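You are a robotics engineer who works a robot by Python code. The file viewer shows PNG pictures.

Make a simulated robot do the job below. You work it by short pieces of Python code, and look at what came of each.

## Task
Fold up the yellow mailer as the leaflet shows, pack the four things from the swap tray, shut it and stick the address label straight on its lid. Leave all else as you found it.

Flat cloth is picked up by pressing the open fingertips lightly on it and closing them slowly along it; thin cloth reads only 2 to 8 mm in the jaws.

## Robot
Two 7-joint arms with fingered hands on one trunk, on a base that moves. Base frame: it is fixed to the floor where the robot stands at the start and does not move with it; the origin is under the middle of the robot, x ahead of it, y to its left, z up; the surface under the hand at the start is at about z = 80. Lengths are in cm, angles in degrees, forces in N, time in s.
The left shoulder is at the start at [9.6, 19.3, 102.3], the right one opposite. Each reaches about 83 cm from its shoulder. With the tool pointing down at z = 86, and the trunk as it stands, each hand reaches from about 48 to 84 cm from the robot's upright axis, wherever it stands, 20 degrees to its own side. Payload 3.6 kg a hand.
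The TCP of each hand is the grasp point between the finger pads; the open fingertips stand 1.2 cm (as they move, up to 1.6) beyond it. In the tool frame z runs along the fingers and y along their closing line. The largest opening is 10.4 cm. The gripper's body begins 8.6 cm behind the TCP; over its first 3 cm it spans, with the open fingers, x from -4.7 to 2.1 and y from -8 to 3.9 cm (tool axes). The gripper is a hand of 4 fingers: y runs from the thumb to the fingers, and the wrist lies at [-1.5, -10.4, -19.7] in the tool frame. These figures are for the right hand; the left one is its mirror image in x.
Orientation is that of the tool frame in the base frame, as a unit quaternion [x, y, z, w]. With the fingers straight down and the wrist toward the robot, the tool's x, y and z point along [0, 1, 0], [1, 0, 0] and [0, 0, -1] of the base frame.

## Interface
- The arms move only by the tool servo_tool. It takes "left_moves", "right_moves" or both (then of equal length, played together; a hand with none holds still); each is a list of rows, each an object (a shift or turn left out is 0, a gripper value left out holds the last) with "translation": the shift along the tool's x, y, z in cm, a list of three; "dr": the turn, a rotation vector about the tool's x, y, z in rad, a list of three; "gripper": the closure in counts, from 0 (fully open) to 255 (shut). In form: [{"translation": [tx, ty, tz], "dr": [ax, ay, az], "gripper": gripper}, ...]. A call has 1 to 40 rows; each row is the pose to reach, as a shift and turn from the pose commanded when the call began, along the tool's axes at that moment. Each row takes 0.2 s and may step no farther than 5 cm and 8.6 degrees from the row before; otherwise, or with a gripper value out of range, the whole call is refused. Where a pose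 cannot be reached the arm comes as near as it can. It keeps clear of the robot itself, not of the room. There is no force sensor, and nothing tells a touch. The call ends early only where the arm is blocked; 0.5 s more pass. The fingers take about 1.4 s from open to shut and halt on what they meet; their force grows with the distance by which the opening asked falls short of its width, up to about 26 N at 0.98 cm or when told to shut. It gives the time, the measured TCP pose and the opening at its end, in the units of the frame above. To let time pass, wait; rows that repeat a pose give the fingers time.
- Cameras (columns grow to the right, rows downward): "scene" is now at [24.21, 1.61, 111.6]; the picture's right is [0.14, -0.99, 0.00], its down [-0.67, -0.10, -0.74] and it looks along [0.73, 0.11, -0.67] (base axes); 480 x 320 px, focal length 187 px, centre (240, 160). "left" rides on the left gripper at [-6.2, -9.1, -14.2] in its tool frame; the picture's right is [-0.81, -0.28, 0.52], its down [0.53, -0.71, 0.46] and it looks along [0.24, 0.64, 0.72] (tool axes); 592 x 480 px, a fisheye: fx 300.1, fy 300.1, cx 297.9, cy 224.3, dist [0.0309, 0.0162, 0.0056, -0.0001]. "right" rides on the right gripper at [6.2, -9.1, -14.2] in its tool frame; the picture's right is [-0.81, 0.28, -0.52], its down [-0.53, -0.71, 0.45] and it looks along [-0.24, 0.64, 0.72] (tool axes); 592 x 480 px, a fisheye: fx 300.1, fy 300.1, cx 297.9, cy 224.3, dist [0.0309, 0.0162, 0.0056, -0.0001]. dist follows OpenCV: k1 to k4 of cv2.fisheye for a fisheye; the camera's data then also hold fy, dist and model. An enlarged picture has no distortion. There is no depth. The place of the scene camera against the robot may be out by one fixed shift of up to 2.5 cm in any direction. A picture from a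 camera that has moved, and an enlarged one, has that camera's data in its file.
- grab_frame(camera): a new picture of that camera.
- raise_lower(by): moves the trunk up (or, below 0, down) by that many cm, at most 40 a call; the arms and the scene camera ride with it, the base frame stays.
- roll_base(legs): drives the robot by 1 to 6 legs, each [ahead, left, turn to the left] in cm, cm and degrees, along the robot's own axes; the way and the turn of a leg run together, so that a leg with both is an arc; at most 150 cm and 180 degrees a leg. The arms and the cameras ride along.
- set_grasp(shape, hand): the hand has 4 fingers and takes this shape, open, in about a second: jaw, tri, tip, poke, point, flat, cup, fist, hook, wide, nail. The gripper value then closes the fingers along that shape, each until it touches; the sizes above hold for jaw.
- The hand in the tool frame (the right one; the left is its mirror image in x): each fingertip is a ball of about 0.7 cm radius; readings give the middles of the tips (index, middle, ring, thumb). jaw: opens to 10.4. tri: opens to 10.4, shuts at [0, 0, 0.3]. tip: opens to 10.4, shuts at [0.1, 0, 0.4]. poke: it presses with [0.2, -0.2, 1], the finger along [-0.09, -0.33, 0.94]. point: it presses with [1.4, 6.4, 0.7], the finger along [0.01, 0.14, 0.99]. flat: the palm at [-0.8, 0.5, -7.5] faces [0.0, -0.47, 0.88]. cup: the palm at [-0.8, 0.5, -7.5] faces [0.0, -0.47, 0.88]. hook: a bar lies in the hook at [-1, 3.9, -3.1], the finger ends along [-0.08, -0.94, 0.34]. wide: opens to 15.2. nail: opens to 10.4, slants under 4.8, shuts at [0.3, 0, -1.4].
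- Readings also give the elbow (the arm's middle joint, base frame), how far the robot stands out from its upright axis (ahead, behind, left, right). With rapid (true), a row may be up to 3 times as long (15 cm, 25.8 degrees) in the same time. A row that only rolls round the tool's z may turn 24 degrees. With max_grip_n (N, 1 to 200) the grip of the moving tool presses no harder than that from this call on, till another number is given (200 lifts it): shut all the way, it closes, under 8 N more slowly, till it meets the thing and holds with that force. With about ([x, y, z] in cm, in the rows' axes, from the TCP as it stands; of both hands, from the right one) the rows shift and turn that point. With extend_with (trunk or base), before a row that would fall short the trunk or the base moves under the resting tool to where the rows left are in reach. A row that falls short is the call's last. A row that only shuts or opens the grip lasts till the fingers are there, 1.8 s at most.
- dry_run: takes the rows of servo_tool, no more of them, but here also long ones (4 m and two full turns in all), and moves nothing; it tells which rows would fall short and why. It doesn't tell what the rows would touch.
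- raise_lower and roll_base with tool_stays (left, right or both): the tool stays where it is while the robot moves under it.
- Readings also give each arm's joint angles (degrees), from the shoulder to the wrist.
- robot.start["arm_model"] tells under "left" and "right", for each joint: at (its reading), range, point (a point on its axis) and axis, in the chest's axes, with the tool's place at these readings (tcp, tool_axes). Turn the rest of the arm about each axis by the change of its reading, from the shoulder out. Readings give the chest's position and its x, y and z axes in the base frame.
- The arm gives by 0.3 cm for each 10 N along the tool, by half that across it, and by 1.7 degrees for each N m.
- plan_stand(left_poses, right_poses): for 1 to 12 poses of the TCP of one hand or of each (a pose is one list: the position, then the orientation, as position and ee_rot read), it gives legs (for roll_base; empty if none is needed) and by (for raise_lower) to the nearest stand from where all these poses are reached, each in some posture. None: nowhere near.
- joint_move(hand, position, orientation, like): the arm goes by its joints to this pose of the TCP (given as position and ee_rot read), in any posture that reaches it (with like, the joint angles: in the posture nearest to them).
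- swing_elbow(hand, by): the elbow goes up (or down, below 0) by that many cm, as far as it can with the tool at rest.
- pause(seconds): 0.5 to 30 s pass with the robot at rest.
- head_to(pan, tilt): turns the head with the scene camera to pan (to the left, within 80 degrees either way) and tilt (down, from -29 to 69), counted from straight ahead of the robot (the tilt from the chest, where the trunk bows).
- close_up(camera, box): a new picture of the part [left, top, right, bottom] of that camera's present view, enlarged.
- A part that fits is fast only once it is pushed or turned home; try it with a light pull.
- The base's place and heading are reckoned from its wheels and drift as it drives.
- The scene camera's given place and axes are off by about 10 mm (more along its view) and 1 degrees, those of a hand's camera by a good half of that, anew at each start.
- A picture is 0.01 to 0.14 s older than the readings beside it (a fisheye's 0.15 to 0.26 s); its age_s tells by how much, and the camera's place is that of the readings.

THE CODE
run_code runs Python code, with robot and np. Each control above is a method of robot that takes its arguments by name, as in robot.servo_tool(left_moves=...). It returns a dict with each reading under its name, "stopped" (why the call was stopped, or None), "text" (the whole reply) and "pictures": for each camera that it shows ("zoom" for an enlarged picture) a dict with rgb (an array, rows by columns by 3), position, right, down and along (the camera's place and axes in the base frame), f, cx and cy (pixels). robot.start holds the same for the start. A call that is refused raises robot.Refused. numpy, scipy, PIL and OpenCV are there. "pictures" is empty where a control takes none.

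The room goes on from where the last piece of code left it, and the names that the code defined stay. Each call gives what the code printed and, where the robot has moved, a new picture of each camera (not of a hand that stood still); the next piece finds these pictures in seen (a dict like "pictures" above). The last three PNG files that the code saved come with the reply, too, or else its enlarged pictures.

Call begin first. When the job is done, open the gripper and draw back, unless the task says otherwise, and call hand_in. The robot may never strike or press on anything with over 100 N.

Request:
begin()

```text
The code runs in /workdir/runs/start0.
time: 0.0
left_position: [44.08, 24.25, 107.36]
left_ee_rot: [0.707, 0.707, -0.001, 0.0]
left_gripper_width: 10.37
left_shape: jaw
left_fingertips: [[-0.63, 5.72, 0.32], [1.15, 5.9, 0.34], [2.78, 6.02, -0.06], [-0.03, -5.87, 0.19]]
left_joint angles: [135.0, 59.4, -43.6, 119.9, 87.6, -115.2, 54.2]
left_elbow: [26.7, 45.02, 106.68]
right_position: [56.09, -10.44, 109.59]
right_ee_rot: [0.707, 0.707, 0.001, 0.001]
right_gripper_width: 10.36
right_shape: jaw
right_fingertips: [[0.57, 5.78, 0.28], [-1.1, 5.93, 0.42], [-2.8, 5.92, -0.06], [0.05, -5.91, 0.19]]
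right_joint angles: [141.2, 29.3, -57.3, 92.7, -109.9, 110.9, -126.0]
right_elbow: [36.69, -32.45, 111.02]
trunk travel left (down, up): [-25.0, 28.6]
robot x, y, heading: [0.21, -0.26, -0.1]
stands out: [63.7, 29.2, 52.8, 40.1]
chest position: [7.99, -0.01, 103.4]
chest axes: [[0.8012, 0.0, -0.5984], [0.0, 1.0, 0.0], [0.5984, 0.0, 0.8012]]
head pan, tilt: [8.2, 42.3]
at 0 s; pictures: scene, right, left
```

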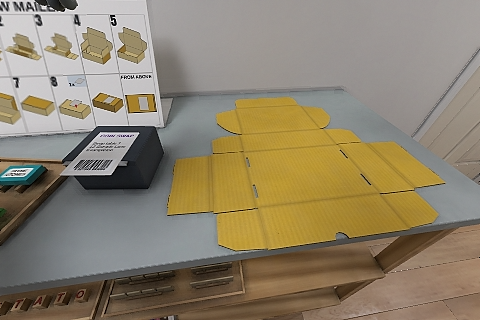

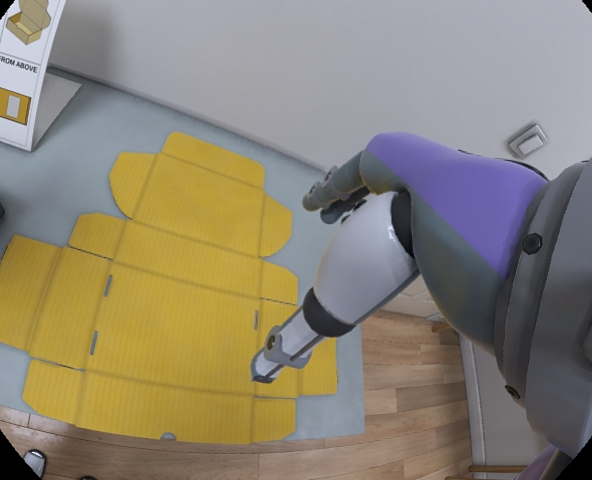

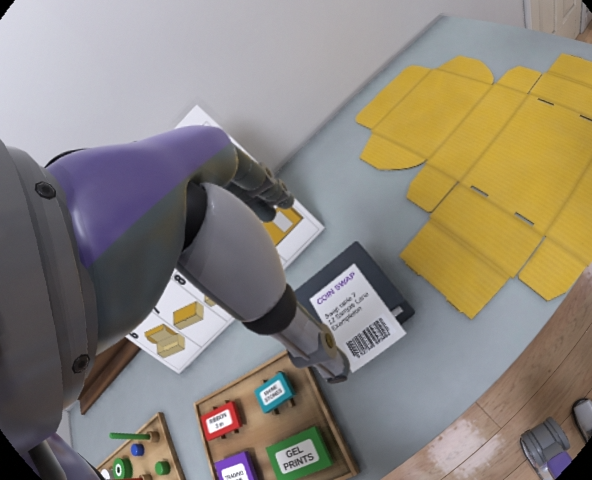

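```python
print(robot.start.keys())
print(robot.start['arm_model'])
r=robot.head_to(pan=35,tilt=25)
print(r['text'])
from PIL import Image
z=robot.close_up(camera='scene',box=[100,40,380,230])
print(z.keys(), z['pictures'].keys())
```

```text
dict_keys(['stopped', 'text', 'time', 'left_position', 'left_ee_rot', 'left_gripper_width', 'left_shape', 'left_fingertips', 'left_joint angles', 'left_elbow', 'right_position', 'right_ee_rot', 'right_gripper_width', 'right_shape', 'right_fingertips', 'right_joint angles', 'right_elbow', 'trunk travel left (down, up)', 'robot x, y, heading', 'stands out', 'chest position', 'chest axes', 'head pan, tilt', 'pictures', 'arm_model'])
{'left': {'at': [134.99, 59.36, -43.59, 119.92, 87.59, -115.17, 54.16], 'range': [[-66.0, 170.0], [-23.0, 147.0], [-147.0, 147.0], [2.0, 144.0], [-164.0, 164.0], [-115.0, 115.0], [-172.0, 172.0]], 'point': [[2.0, 12.46, 0.0], [2.0, 19.26, 0.0], [5.37, 27.31, 3.37], [12.98, 45.08, 13.96], [11.36, 39.98, 22.01], [6.26, 25.61, 34.3], [11.54, 25.61, 32.77]], 'axis': [[0.0, -1.0, 0.0], [-0.707, 0.0, 0.7072], [-0.3604, -0.8604, -0.3603], [0.9282, -0.3692, -0.047], [0.26, 0.7337, -0.6278], [-0.2269, -0.5855, -0.7783], [-0.96, 0.0001, 0.2799]], 'slides': [False, False, False, False, False, False, False], 'tcp': [26.43, 24.11, 24.75], 'tool_axes': [[0.0001, 1.0, 0.0], [0.8013, -0.0001, 0.5983], [0.5983, 0.0, -0.8013]]}, 'right': {'at': [141.21, 29.3, -57.28, 92.73, -109.95, 110.88, -125.99], 'range': [[-66.0, 170.0], [-23.0, 147.0], [-147.0, 147.0], [2.0, 144.0], [-164.0, 164.0], [-115.0, 115.0], [-172.0, 172.0]], 'point': [[2.0, -12.46, 0.0], [2.0, -19.26, 0.0], [7.11, -23.84, 6.36], [18.57, -32.39, 23.13], [18.4, -26.74, 30.98], [14.69, -11.93, 43.24], [19.97, -11.94, 41.71]], 'axis': [[0.0, -1.0, 0.0], [0.7794,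 0.0, -0.6265], [0.5464, -0.4893, 0.6797], [-0.8214, -0.4714, 0.3209], [-0.1892, 0.7561, 0.6264], [-0.2255, 0.5875, -0.7772], [0.9604, -0.0001, -0.2787]], 'slides': [False, False, False, False, False, False, False], 'tcp': [34.87, -10.44, 33.71], 'tool_axes': [[0.0001, 1.0, -0.0003], [0.8006, 0.0001, 0.5992], [0.5992, -0.0002, -0.8006]]}}
time: 1.3
left_position: [44.08, 24.25, 107.36]
left_ee_rot: [0.707, 0.707, -0.001, 0.0]
left_gripper_width: 10.37
left_shape: jaw
left_fingertips: [[-0.63, 5.72, 0.32], [1.15, 5.9, 0.34], [2.78, 6.02, -0.06], [-0.03, -5.87, 0.19]]
left_joint angles: [135.0, 59.4, -43.6, 119.9, 87.6, -115.2, 54.2]
left_elbow: [26.7, 45.02, 106.68]
right_position: [56.09, -10.44, 109.59]
right_ee_rot: [0.707, 0.707, 0.001, 0.001]
right_gripper_width: 10.36
right_shape: jaw
right_fingertips: [[0.57, 5.78, 0.28], [-1.1, 5.93, 0.42], [-2.8, 5.92, -0.06], [0.05, -5.91, 0.19]]
right_joint angles: [141.2, 29.3, -57.3, 92.7, -109.9, 110.9, -126.0]
right_elbow: [36.69, -32.45, 111.02]
trunk travel left (down, up): [-25.0, 28.6]
robot x, y, heading: [0.21, -0.26, -0.1]
stands out: [63.7, 29.2, 52.8, 40.1]
chest position: [7.99, -0.01, 103.4]
chest axes: [[0.8012, 0.0, -0.5984], [0.0, 1.0, 0.0], [0.5984, 0.0, 0.8012]]
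head pan, tilt: [35.1, 24.9]
dict_keys(['stopped', 'text', '1.68 times; it has an f, cx and cy of its own', 'pictures']) dict_keys(['zoom'])
at 1 s; pictures: scene, 003_zoom.png
```

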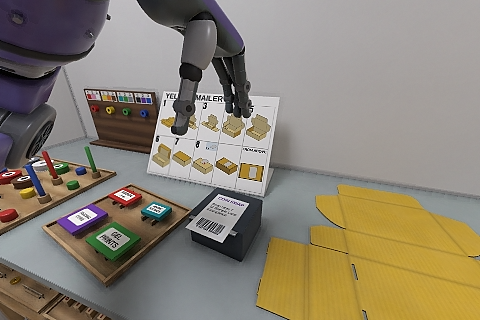

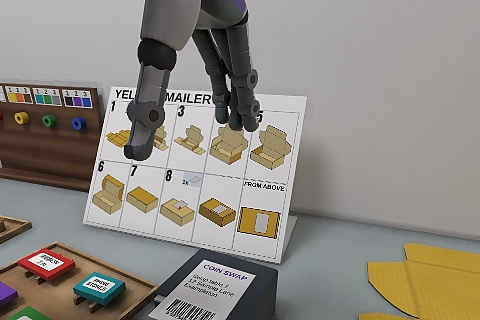

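```python
import cv2, time
from scipy.spatial.transform import Rotation as Rot, Slerp
np.set_printoptions(precision=2,suppress=True,linewidth=150)
S={'r':robot.start}
def upd(r):
    if 'left_position' in r: S['r']=r
    if r.get('stopped'): print('STOPPED:',r['stopped'])
    return r
upd(r)
def pose(h):
    r=S['r']; return np.array(r[h+'_position'],float), Rot.from_quat(r[h+'_ee_rot'])
def st():
    r=S['r']
    for h in ('left','right'):
        p,R=pose(h); M=R.as_matrix()
        print(h,p,'x',M[:,0],'y',M[:,1],'z',M[:,2],'w',r[h+'_gripper_width'],r[h+'_shape'],'J',r[h+'_joint angles'],'elb',r[h+'_elbow'])
    print('t',r['time'],'base',r['robot x, y, heading'],'trunk',r['trunk travel left (down, up)'],'chest',r['chest position'])
def rows_for(p0,R0,wps,grips=None):
    out=[]
    for i,(p,R) in enumerate(wps):
        d={'translation':[float(v) for v in R0.inv().apply(np.array(p)-p0)],'dr':[float(v) for v in (R0.inv()*R).as_rotvec()]}
        if grips is not None and grips[i] is not None: d['gripper']=int(grips[i])
        out.append(d)
    return out
def interp(p0,R0,p1,R1,step=3.0,ang=7.0,n=None):
    p1=np.array(p1,float)
    a=np.degrees((R0.inv()*R1).magnitude())
    if n is None: n=int(max(1,np.ceil(np.linalg.norm(p1-p0)/step),np.ceil(a/ang)))
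    rv=(R0.inv()*R1).as_rotvec()
    return [(p0+(p1-p0)*(i/n),R0*Rot.from_rotvec(rv*i/n)) for i in range(1,n+1)]
def save(pic,name,scale=1):
    im=Image.fromarray(np.asarray(pic['rgb']).astype(np.uint8))
    if scale!=1: im=im.resize((int(im.width*scale),int(im.height*scale)),Image.LANCZOS)
    im.save(name)
def zoom(cam,box,name=None,scale=1):
    z=robot.close_up(camera=cam,box=list(box))['pictures']['zoom']
    if name: save(z,name,scale)
    return z
p,R=pose('left')
wp=interp(p,R,p+np.array([-3,8,14]),R)
r=upd(robot.servo_tool(left_moves=rows_for(p,R,wp)))
st()
print({k:v for k,v in r['pictures']['scene'].items() if k!='rgb'})
print({k:v for k,v in r['pictures']['left'].items() if k!='rgb'})
z1=zoom('scene',[145,85,285,200],'a.png',2)
z1=zoom('scene',[150,95,225,145],'b.png',2)
z1=zoom('scene',[205,95,280,145],'c.png',2)
```

```text
left [ 41.81  30.41 118.2 ] x [-0.  1. -0.] y [ 1. -0. -0.] z [-0. -0. -1.] w 10.37 jaw J [168.8, 61.9, -68.0, 98.1, 96.7, -115.8, 38.1] elb [21.52, 45.35, 114.51]
right [ 56.11 -10.43 109.56] x [0. 1. 0.] y [1. 0. 0.] z [ 0.  0. -1.] w 10.36 jaw J [141.1, 29.2, -57.0, 92.7, -110.1, 111.0, -126.1] elb [36.65, -32.38, 111.09]
t 2.8 base [0.21, -0.26, -0.1] trunk [-25.0, 28.6] chest [8.01, -0.01, 103.39]
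Traceback (most recent call last):
  File "code2", line 44, in <module>
    print({k:v for k,v in r['pictures']['scene'].items() if k!='rgb'})
                          ~~~~~~~~~~~~~^^^^^^^^^
KeyError: 'scene'
at 3 s; pictures: scene, left
```

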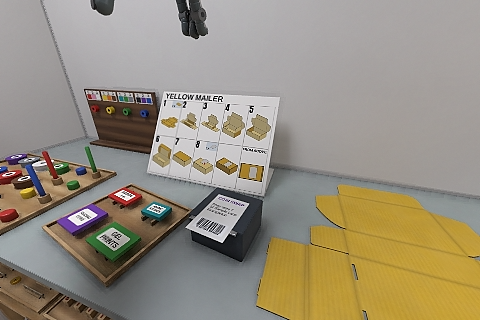

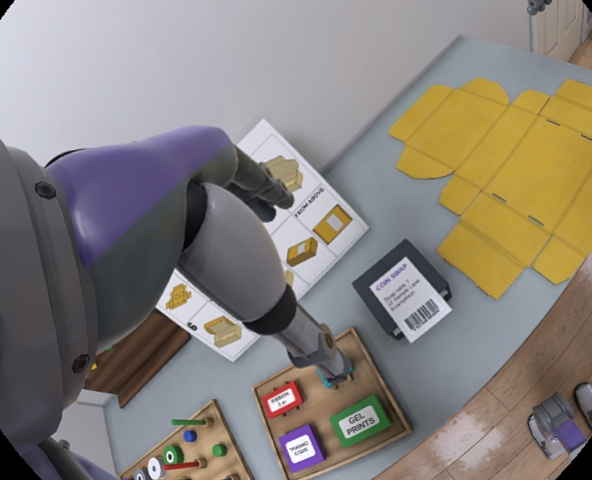

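```python
print({k:v for k,v in seen['scene'].items() if k!='rgb'})
print({k:v for k,v in seen['left'].items() if k!='rgb'})
z1=zoom('scene',[145,85,285,200],'a.png',2)
z1=zoom('scene',[152,95,227,145],'b.png',2)
z1=zoom('scene',[205,97,280,147],'c.png',2)
```

```text
{'position': array([ 23.56,   7.38, 115.26]), 'right': array([ 0.57, -0.82, -0.  ]), 'down': array([-0.35, -0.24, -0.91]), 'along': array([ 0.74,  0.52, -0.42]), 'f': 186.7, 'cx': 240.0, 'cy': 160.0, 'age_s': 0.118}
{'position': array([ 32.8 ,  24.22, 132.59]), 'right': array([-0.28, -0.81, -0.52]), 'down': array([-0.71,  0.53, -0.46]), 'along': array([ 0.64,  0.24, -0.73]), 'f': 300.1, 'cx': 297.9, 'cy': 224.3, 'fy': 300.1, 'dist': array([ 0.03,  0.02,  0.01, -0.  ]), 'model': 'fisheye', 'age_s': 0.219}
at 3 s; pictures: a.png, b.png, c.png
```

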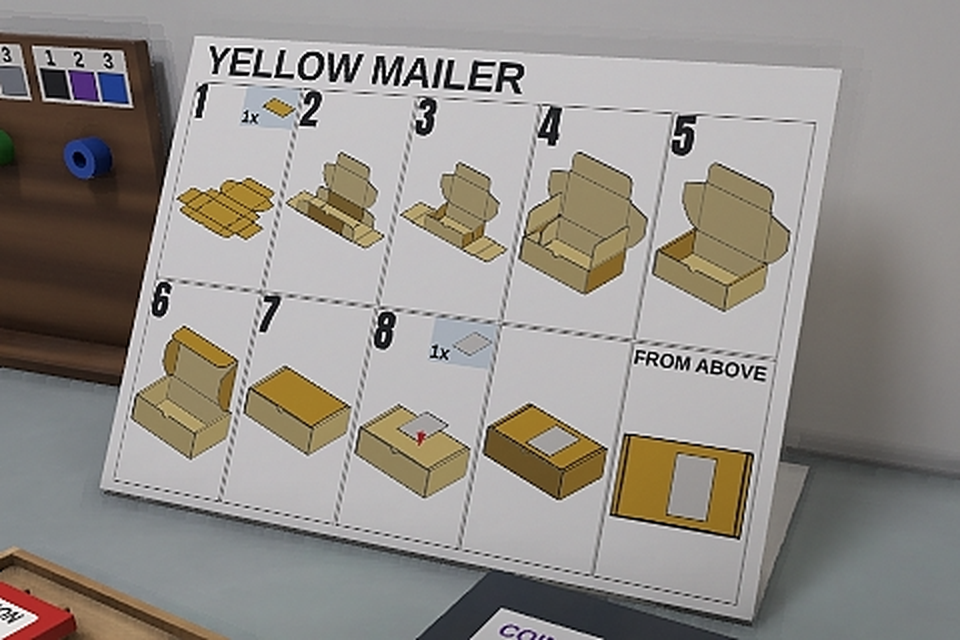

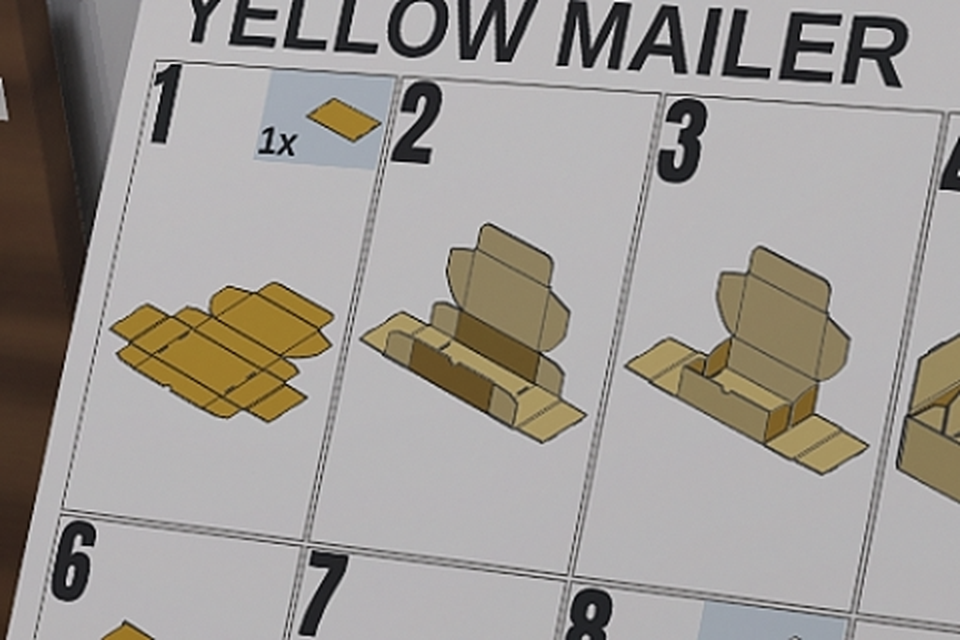

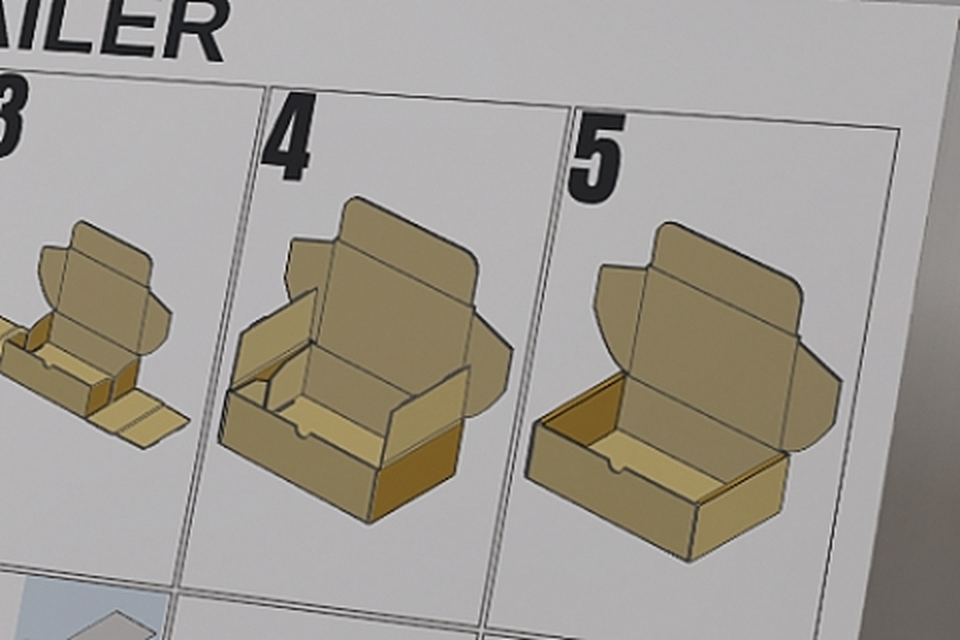

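```python
z1=zoom('scene',[145,135,220,185],'a.png',2)
z1=zoom('scene',[200,140,275,190],'b.png',2)
z1=zoom('scene',[35,175,275,295],'c.png',2)
```

```text
at 3 s; pictures: a.png, b.png, c.png
```

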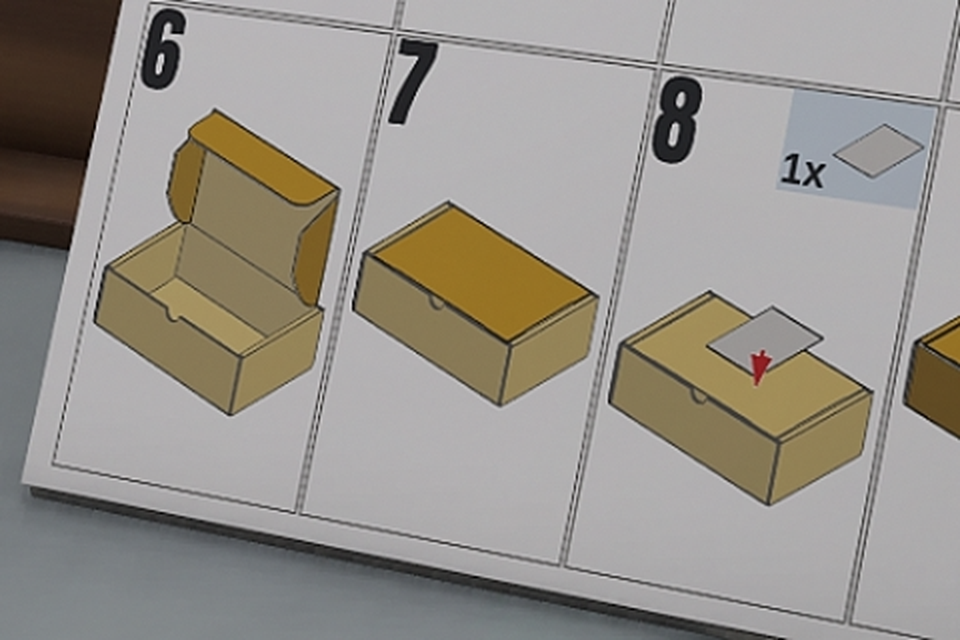

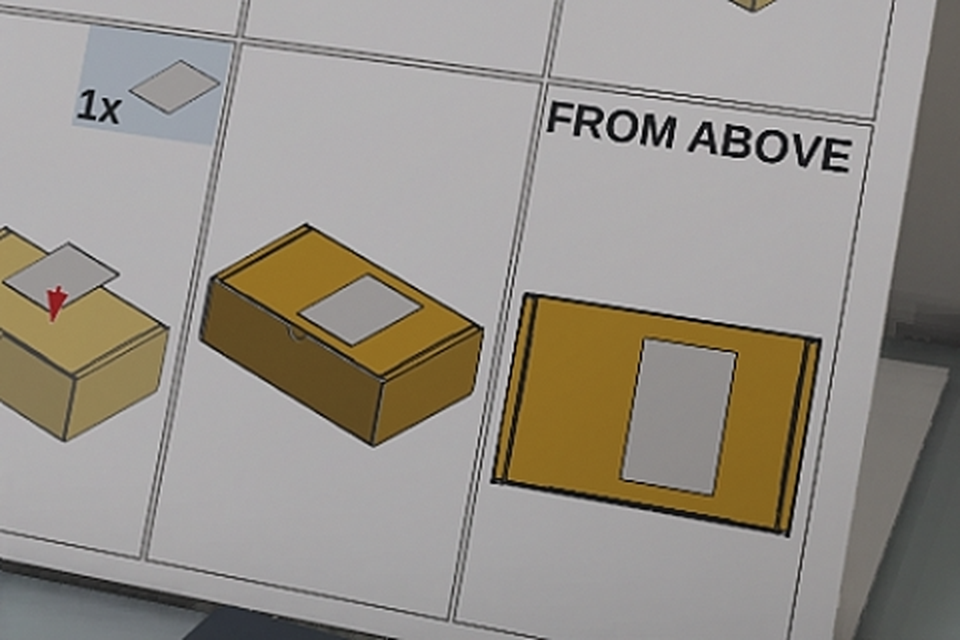

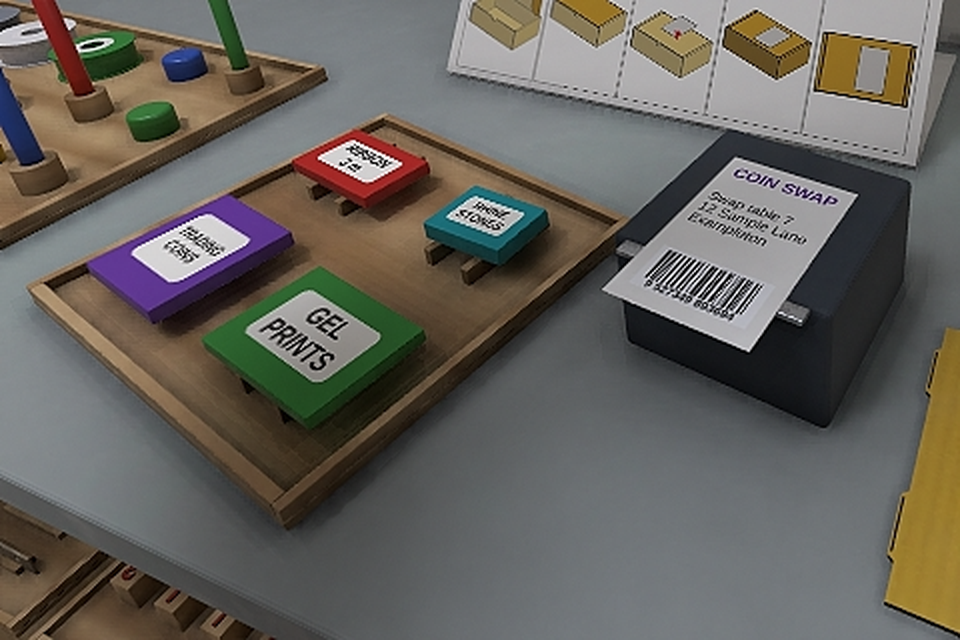

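```python
def ray(pic,u,v):
    if pic.get('model')=='fisheye':
        K=np.array([[pic['f'],0,pic['cx']],[0,pic['fy'],pic['cy']],[0,0,1.]])
        x=(u-pic['cx'])/pic['f']; y=(v-pic['cy'])/pic['fy']; td=np.hypot(x,y); k=pic['dist']; t=td
        for _ in range(20):
            t=t-(t*(1+k[0]*t**2+k[1]*t**4+k[2]*t**6+k[3]*t**8)-td)/(1+3*k[0]*t**2+5*k[1]*t**4+7*k[2]*t**6+9*k[3]*t**8)
        s=np.sin(t)/max(td,1e-9); d=np.array([x*s,y*s,np.cos(t)])
    else:
        d=np.array([(u-pic['cx'])/pic['f'],(v-pic['cy'])/pic['f'],1.])
    w=d[0]*np.array(pic['right'])+d[1]*np.array(pic['down'])+d[2]*np.array(pic['along'])
    return np.array(pic['position'],float),w/np.linalg.norm(w)
def onz(pic,u,v,z):
    o,d=ray(pic,u,v); return o+d*(z-o[2])/d[2]
def proj(pic,P):
    P=np.atleast_2d(np.array(P,float))-np.array(pic['position'])
    x=P@np.array(pic['right']); y=P@np.array(pic['down']); z=P@np.array(pic['along'])
    if pic.get('model')=='fisheye':
        r=np.hypot(x,y); t=np.arctan2(r,z); k=pic['dist']
        td=t*(1+k[0]*t**2+k[1]*t**4+k[2]*t**6+k[3]*t**8); s=td/np.maximum(r,1e-9)
        return np.stack([pic['cx']+pic['f']*x*s,pic['cy']+pic['fy']*y*s],-1)
    return np.stack([pic['cx']+pic['f']*x/z,pic['cy']+pic['f']*y/z],-1)
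def tri(obs):
    A=np.zeros((3,3));b=np.zeros(3);rs=[]
    for pic,u,v in obs:
        o,d=ray(pic,u,v);M=np.eye(3)-np.outer(d,d);A+=M;b+=M@o;rs.append((o,M))
    P=np.linalg.solve(A,b); return P,[float(np.linalg.norm(M@(P-o))) for o,M in rs]
def topview(pic,z,x0,x1,y0,y1,ppc=12,name=None,grid=5):
    # image: up=+x, left=+y
    H=int((x1-x0)*ppc);W=int((y1-y0)*ppc)
    xs=x1-(np.arange(H)+.5)/ppc; ys=y1-(np.arange(W)+.5)/ppc
    X,Y=np.meshgrid(xs,ys,indexing='ij')
    uv=proj(pic,np.stack([X.ravel(),Y.ravel(),np.full(X.size,z)],-1)).reshape(H,W,2).astype(np.float32)
    im=cv2.remap(np.asarray(pic['rgb']).astype(np.uint8),uv[...,0],uv[...,1],cv2.INTER_CUBIC)
    im=np.ascontiguousarray(im)
    if grid:
        ov=im.copy()
        for x in np.arange(np.ceil(x0/grid)*grid,x1,grid):
            v=int(round((x1-x)*ppc-.5)); cv2.line(ov,(0,v),(W,v),(0,0,255),1); cv2.putText(im,'%g'%x,(2,v-2),0,0.4,(255,0,0),1); cv2.putText(ov,'%g'%x,(2,v-2),0,0.4,(255,0,0),1)
        for y in np.arange(np.ceil(y0/grid)*grid,y1,grid):
            u=int(round((y1-y)*ppc-.5)); cv2.line(ov,(u,0),(u,H),(0,0,255),1); cv2.putText(im,'%g'%y,(u+2,12),0,0.4,(255,0,0),1); cv2.putText(ov,'%g'%y,(u+2,12),0,0.4,(255,0,0),1)
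        im=cv2.addWeighted(im,.7,ov,.3,0)
    if name: Image.fromarray(im).save(name)
    return im
def grab(c): return robot.grab_frame(camera=c)['pictures'][c]
upd(robot.head_to(pan=-10,tilt=48))
ps=grab('scene'); pr=grab('right'); pl=grab('left')
topview(ps,80,35,95,-45,25,14,'a.png')
topview(pr,80,35,95,-45,25,14,'b.png')
topview(pl,80,35,95,-45,25,14,'c.png')
```

```text
at 4 s; pictures: scene, a.png, b.png, c.png
```

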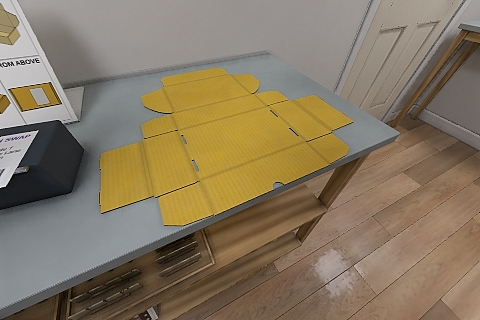

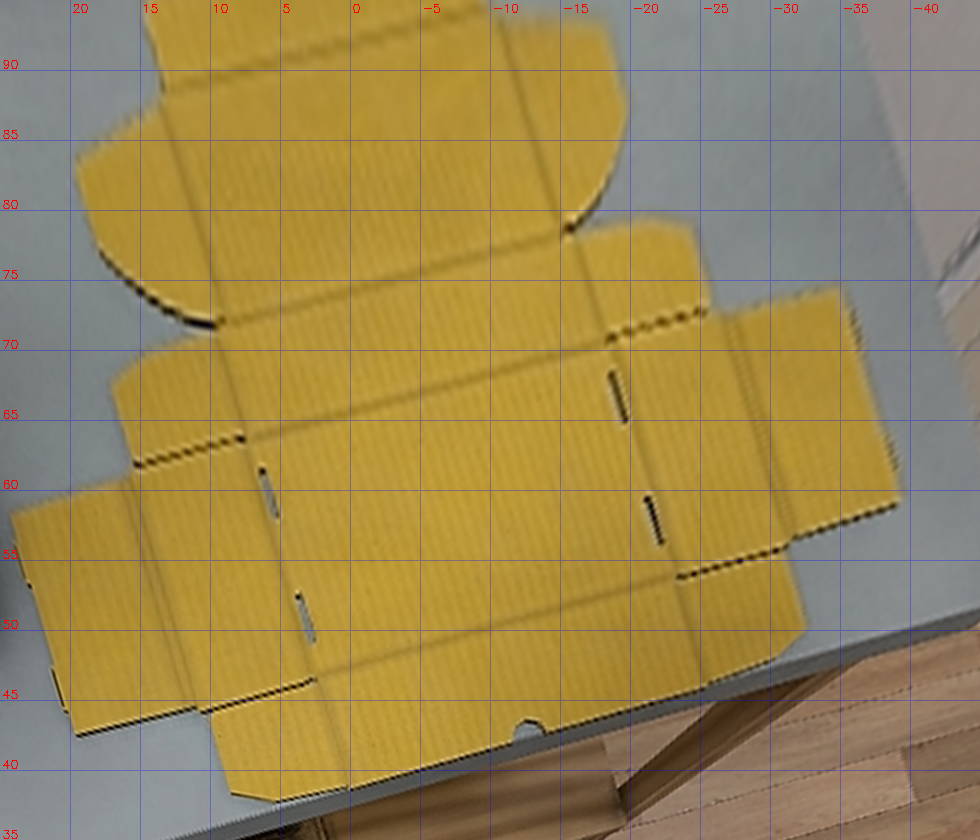

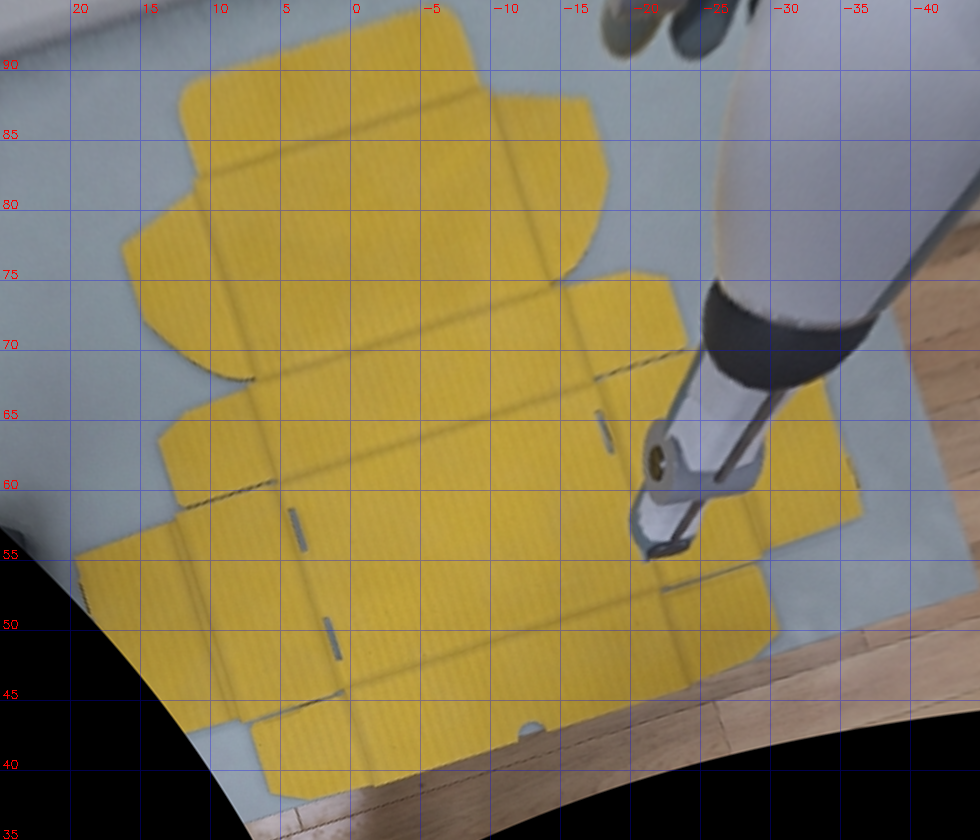

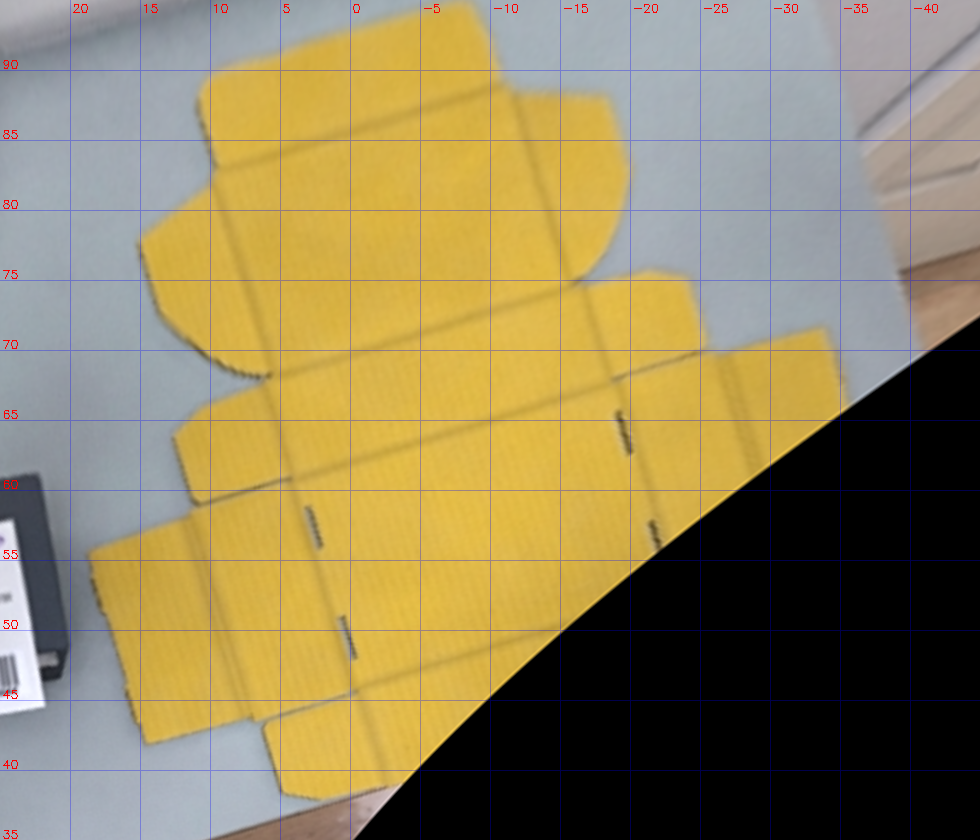

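```python
print({k:v for k,v in ps.items() if k!='rgb'})
zoom('scene',[85,60,235,160],'a.png',2)
zoom('scene',[90,135,240,235],'b.png',2)
zoom('scene',[225,85,375,195],'c.png',2)
upd(robot.head_to(pan=-70,tilt=60))
```

```text
{'position': array([ 23.43,  -1.85, 110.5 ]), 'right': array([-0.17, -0.98,  0.  ]), 'down': array([-0.73,  0.13, -0.67]), 'along': array([ 0.66, -0.12, -0.74]), 'f': 186.7, 'cx': 240.0, 'cy': 160.0, 'age_s': 0.133}
at 6 s; pictures: scene, a.png, b.png, c.png
```

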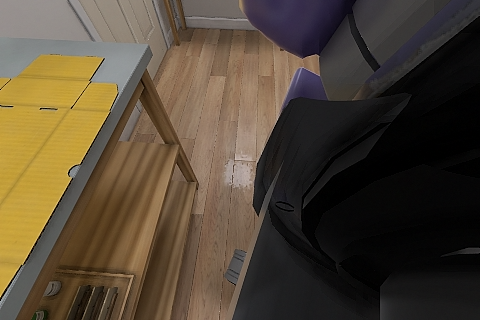

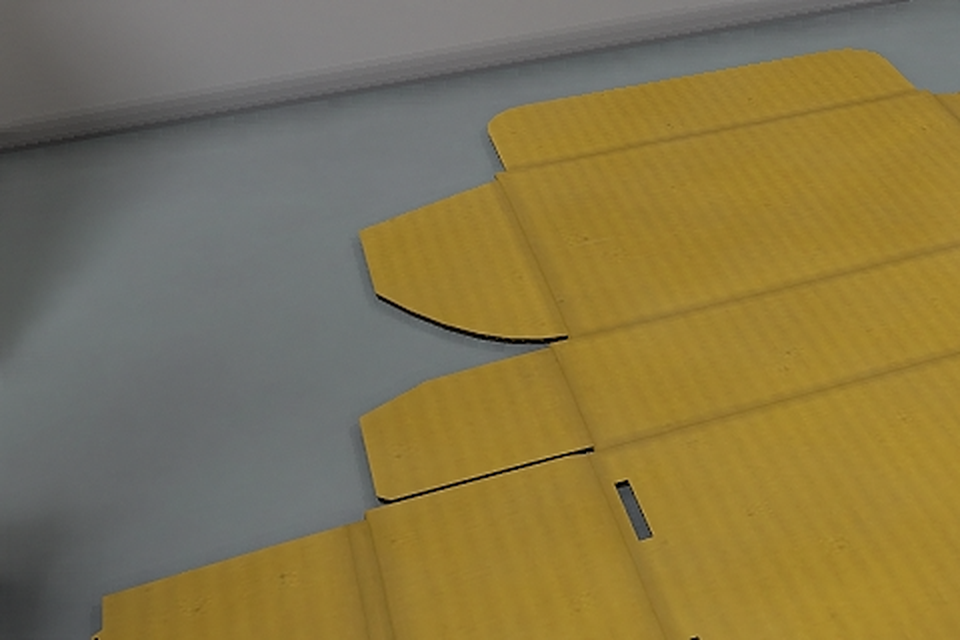

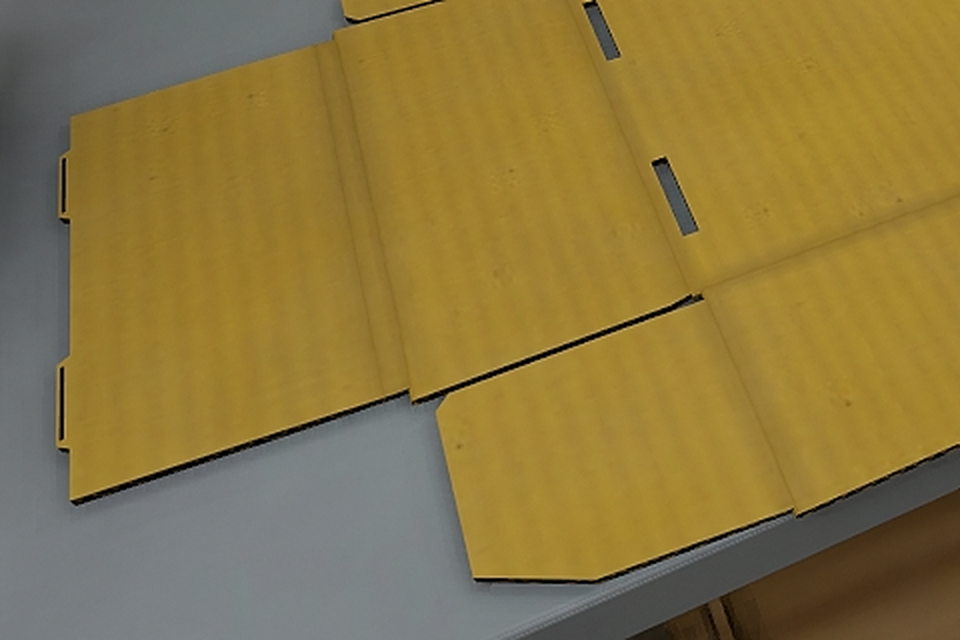

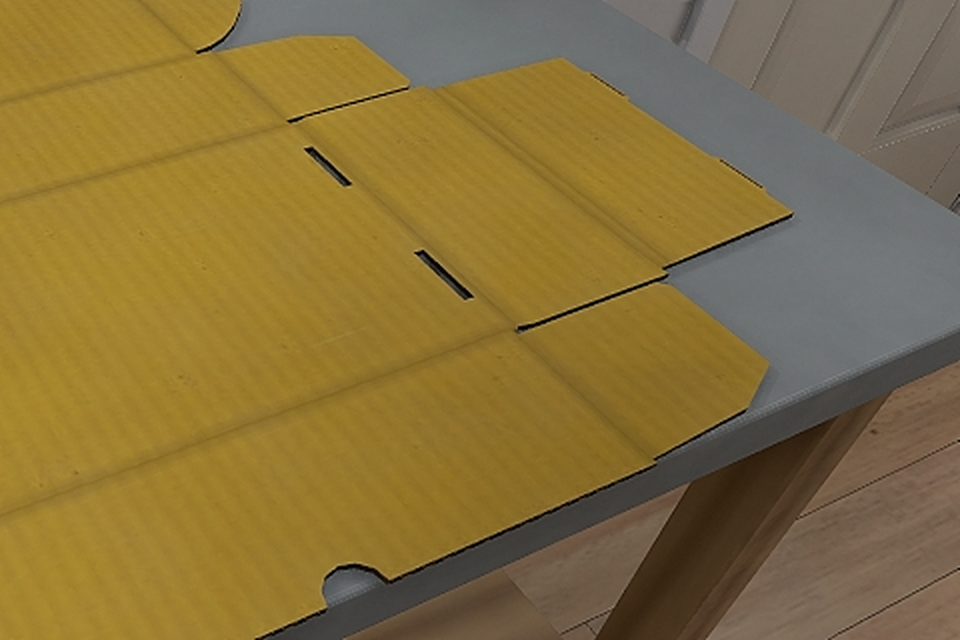

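```python
p,R=pose('left')
wp=interp(p,R,np.array([48,20,114]),R)
upd(robot.servo_tool(left_moves=rows_for(p,R,wp)))
upd(robot.head_to(pan=0,tilt=45))
upd(robot.roll_base(legs=[[-3,-5,17],[-1.0,-19.5,0]]))
st()
```

```text
left [ 42.22   9.05 114.17] x [-0.3   0.96 -0.  ] y [ 0.96  0.3  -0.  ] z [-0. -0. -1.] w 10.37 jaw J [160.5, 50.0, -70.2, 102.6, 91.8, -107.4, 52.5] elb [16.27, 23.45, 115.6]
right [ 59.03 -17.56 109.64] x [-0.29  0.96  0.  ] y [0.96 0.29 0.  ] z [ 0.  0. -1.] w 10.36 jaw J [141.1, 29.2, -57.0, 92.7, -110.1, 111.1, -126.1] elb [47.03, -44.15, 110.67]
t 12.8 base [2.33, -24.05, 17.0] trunk [-25.0, 28.6] chest [9.9, -21.66, 103.48]
at 13 s; pictures: scene, right, left
```

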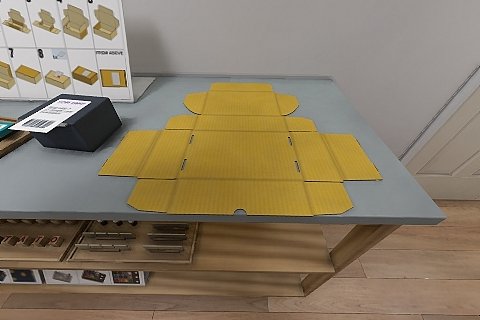

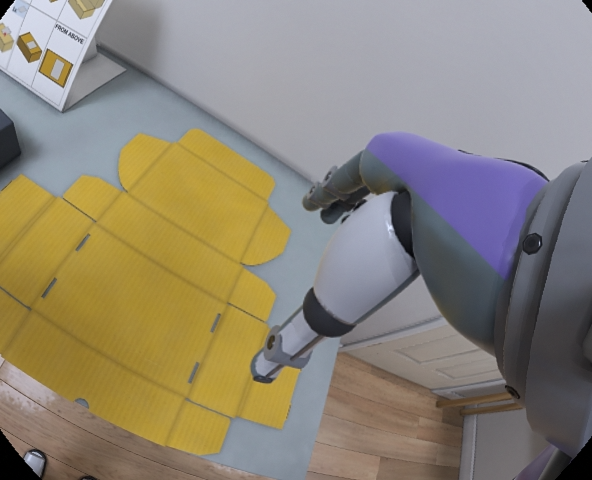

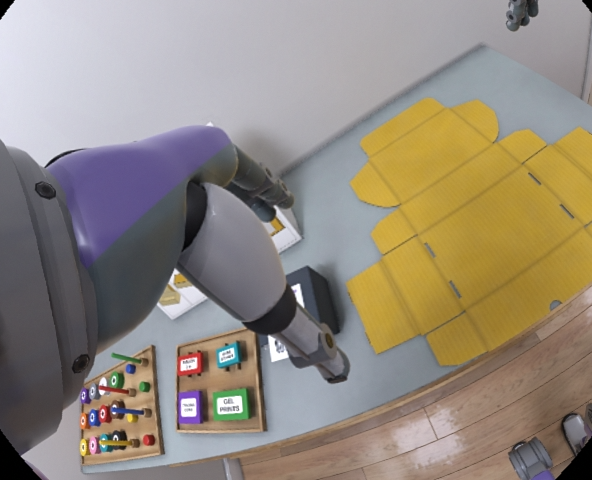

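```python
W0=np.array([2.33,-24.05,0.]); WR=Rot.from_euler('z',17.0,degrees=True)
def toW(p): return WR.inv().apply(np.array(p,float)-W0)
def toB(p): return WR.apply(np.array(p,float))+W0
def pose(h):
    r=S['r']; return toW(r[h+'_position']), WR.inv()*Rot.from_quat(r[h+'_ee_rot'])
def st():
    r=S['r']
    for h in ('left','right'):
        p,R=pose(h); M=R.as_matrix()
        print(h,p,'y',M[:,1],'z',M[:,2],'w',r[h+'_gripper_width'],r[h+'_shape'],'J',r[h+'_joint angles'],'elb',toW(r[h+'_elbow']))
    print('t',r['time'],'base',r['robot x, y, heading'],'trunk',r['trunk travel left (down, up)'],'chest',toW(r['chest position']))
def picW(pic):
    q=dict(pic); q['position']=toW(pic['position'])
    for k in ('right','down','along'): q[k]=WR.inv().apply(np.array(pic[k],float))
    return q
AM=robot.start['arm_model']
def chestW():
    r=S['r']; return toW(r['chest position']), WR.inv().as_matrix()@np.array(r['chest axes']).T
def rodr(a,t):
    K=np.array([[0,-a[2],a[1]],[a[2],0,-a[0]],[-a[1],a[0],0]]); return np.eye(3)+np.sin(t)*K+(1-np.cos(t))*K@K
def fk(h,q,ch=None,full=False):
    m=AM[h]; cp,cR=ch or chestW(); R=cR.copy(); t=cp.copy(); pts=[];axs=[]
    for i in range(7):
        a=np.array(m['axis'][i]);a=a/np.linalg.norm(a);p=np.array(m['point'][i])
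        pts.append(R@p+t);axs.append(R@a)
        Ri=rodr(a,np.radians(q[i]-m['at'][i])); t=t+R@(p-Ri@p); R=R@Ri
    P=R@np.array(m['tcp'])+t; M=R@np.array(m['tool_axes']).T
    return (P,M,np.array(pts),np.array(axs)) if full else (P,M)
def ik(h,p,R,q0=None,ch=None,it=80,margin=2):
    q=np.array(S['r'][h+'_joint angles'] if q0 is None else q0,float); M1=R.as_matrix(); rg=np.array(AM[h]['range'])
    lo,hi=rg[:,0]+margin,rg[:,1]-margin; q=np.clip(q,lo,hi)
    for _ in range(it):
        P,M,pts,axs=fk(h,q,ch,True)
        e=np.r_[p-P,20*Rot.from_matrix(M1@M.T).as_rotvec()]
        if np.linalg.norm(e)<0.02: break
        J=np.vstack([np.cross(axs,P-pts).T,20*axs.T])
        ee=e*min(1,6/np.linalg.norm(e)); act=np.ones(7,bool)
        for _2 in range(3):
            Ja=J*act; dq=np.degrees(Ja.T@np.linalg.solve(Ja@Ja.T+2*np.eye(6),ee))
            bad=((q<=lo+1e-6)&(dq<0))|((q>=hi-1e-6)&(dq>0))
            if not bad.any(): break
            act&=~bad
        q=np.clip(q+dq,lo,hi)
    return q,float(np.linalg.norm(e[:3])),float(np.degrees(np.linalg.norm(e[3:])/20))
for h in ('left','right'):
    P,M,pts,axs=fk(h,S['r'][h+'_joint angles'],full=True); p,R=pose(h); print(P-p,np.degrees((Rot.from_matrix(M)*R.inv()).magnitude())); print(pts)
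st()
ps=picW(seen['scene']);pr=picW(seen['right']);pl=picW(seen['left'])
topview(ps,80,35,100,-35,35,13,'a.png')
topview(pr,80,35,100,-35,35,13,'b.png')
topview(pl,80,35,100,-35,35,13,'c.png')
```

```text
[-0.04  0.03 -0.11] 0.19053347760188022
[[  9.52  12.53 102.29]
 [  9.51  19.33 102.29]
 [ 14.5   26.51 105.63]
 [ 27.35  41.5  115.42]
 [ 31.77  36.32 122.28]
 [ 37.36  21.49 133.79]
 [ 40.67  21.5  129.4 ]]
[-0.08  0.07  0.02] 0.10376263255696418
[[  9.56 -12.38 102.28]
 [  9.57 -19.18 102.28]
 [ 17.49 -23.74 104.3 ]
 [ 36.74 -32.23 110.85]
 [ 41.28 -26.59 117.27]
 [ 45.58 -11.81 129.37]
 [ 48.9  -11.82 124.99]]
left [ 47.82  19.99 114.17] y [ 1.  0. -0.] z [-0. -0. -1.] w 10.37 jaw J [160.5, 50.0, -70.2, 102.6, 91.8, -107.4, 52.5] elb [ 27.22  41.35 115.6 ]
right [ 56.12 -10.37 109.64] y [1. 0. 0.] z [ 0.  0. -1.] w 10.36 jaw J [141.1, 29.2, -57.0, 92.7, -110.1, 111.1, -126.1] elb [ 36.87 -32.29 110.67]
t 12.8 base [2.33, -24.05, 17.0] trunk [-25.0, 28.6] chest [  7.94   0.07 103.48]
at 13 s; pictures: a.png, b.png, c.png
```

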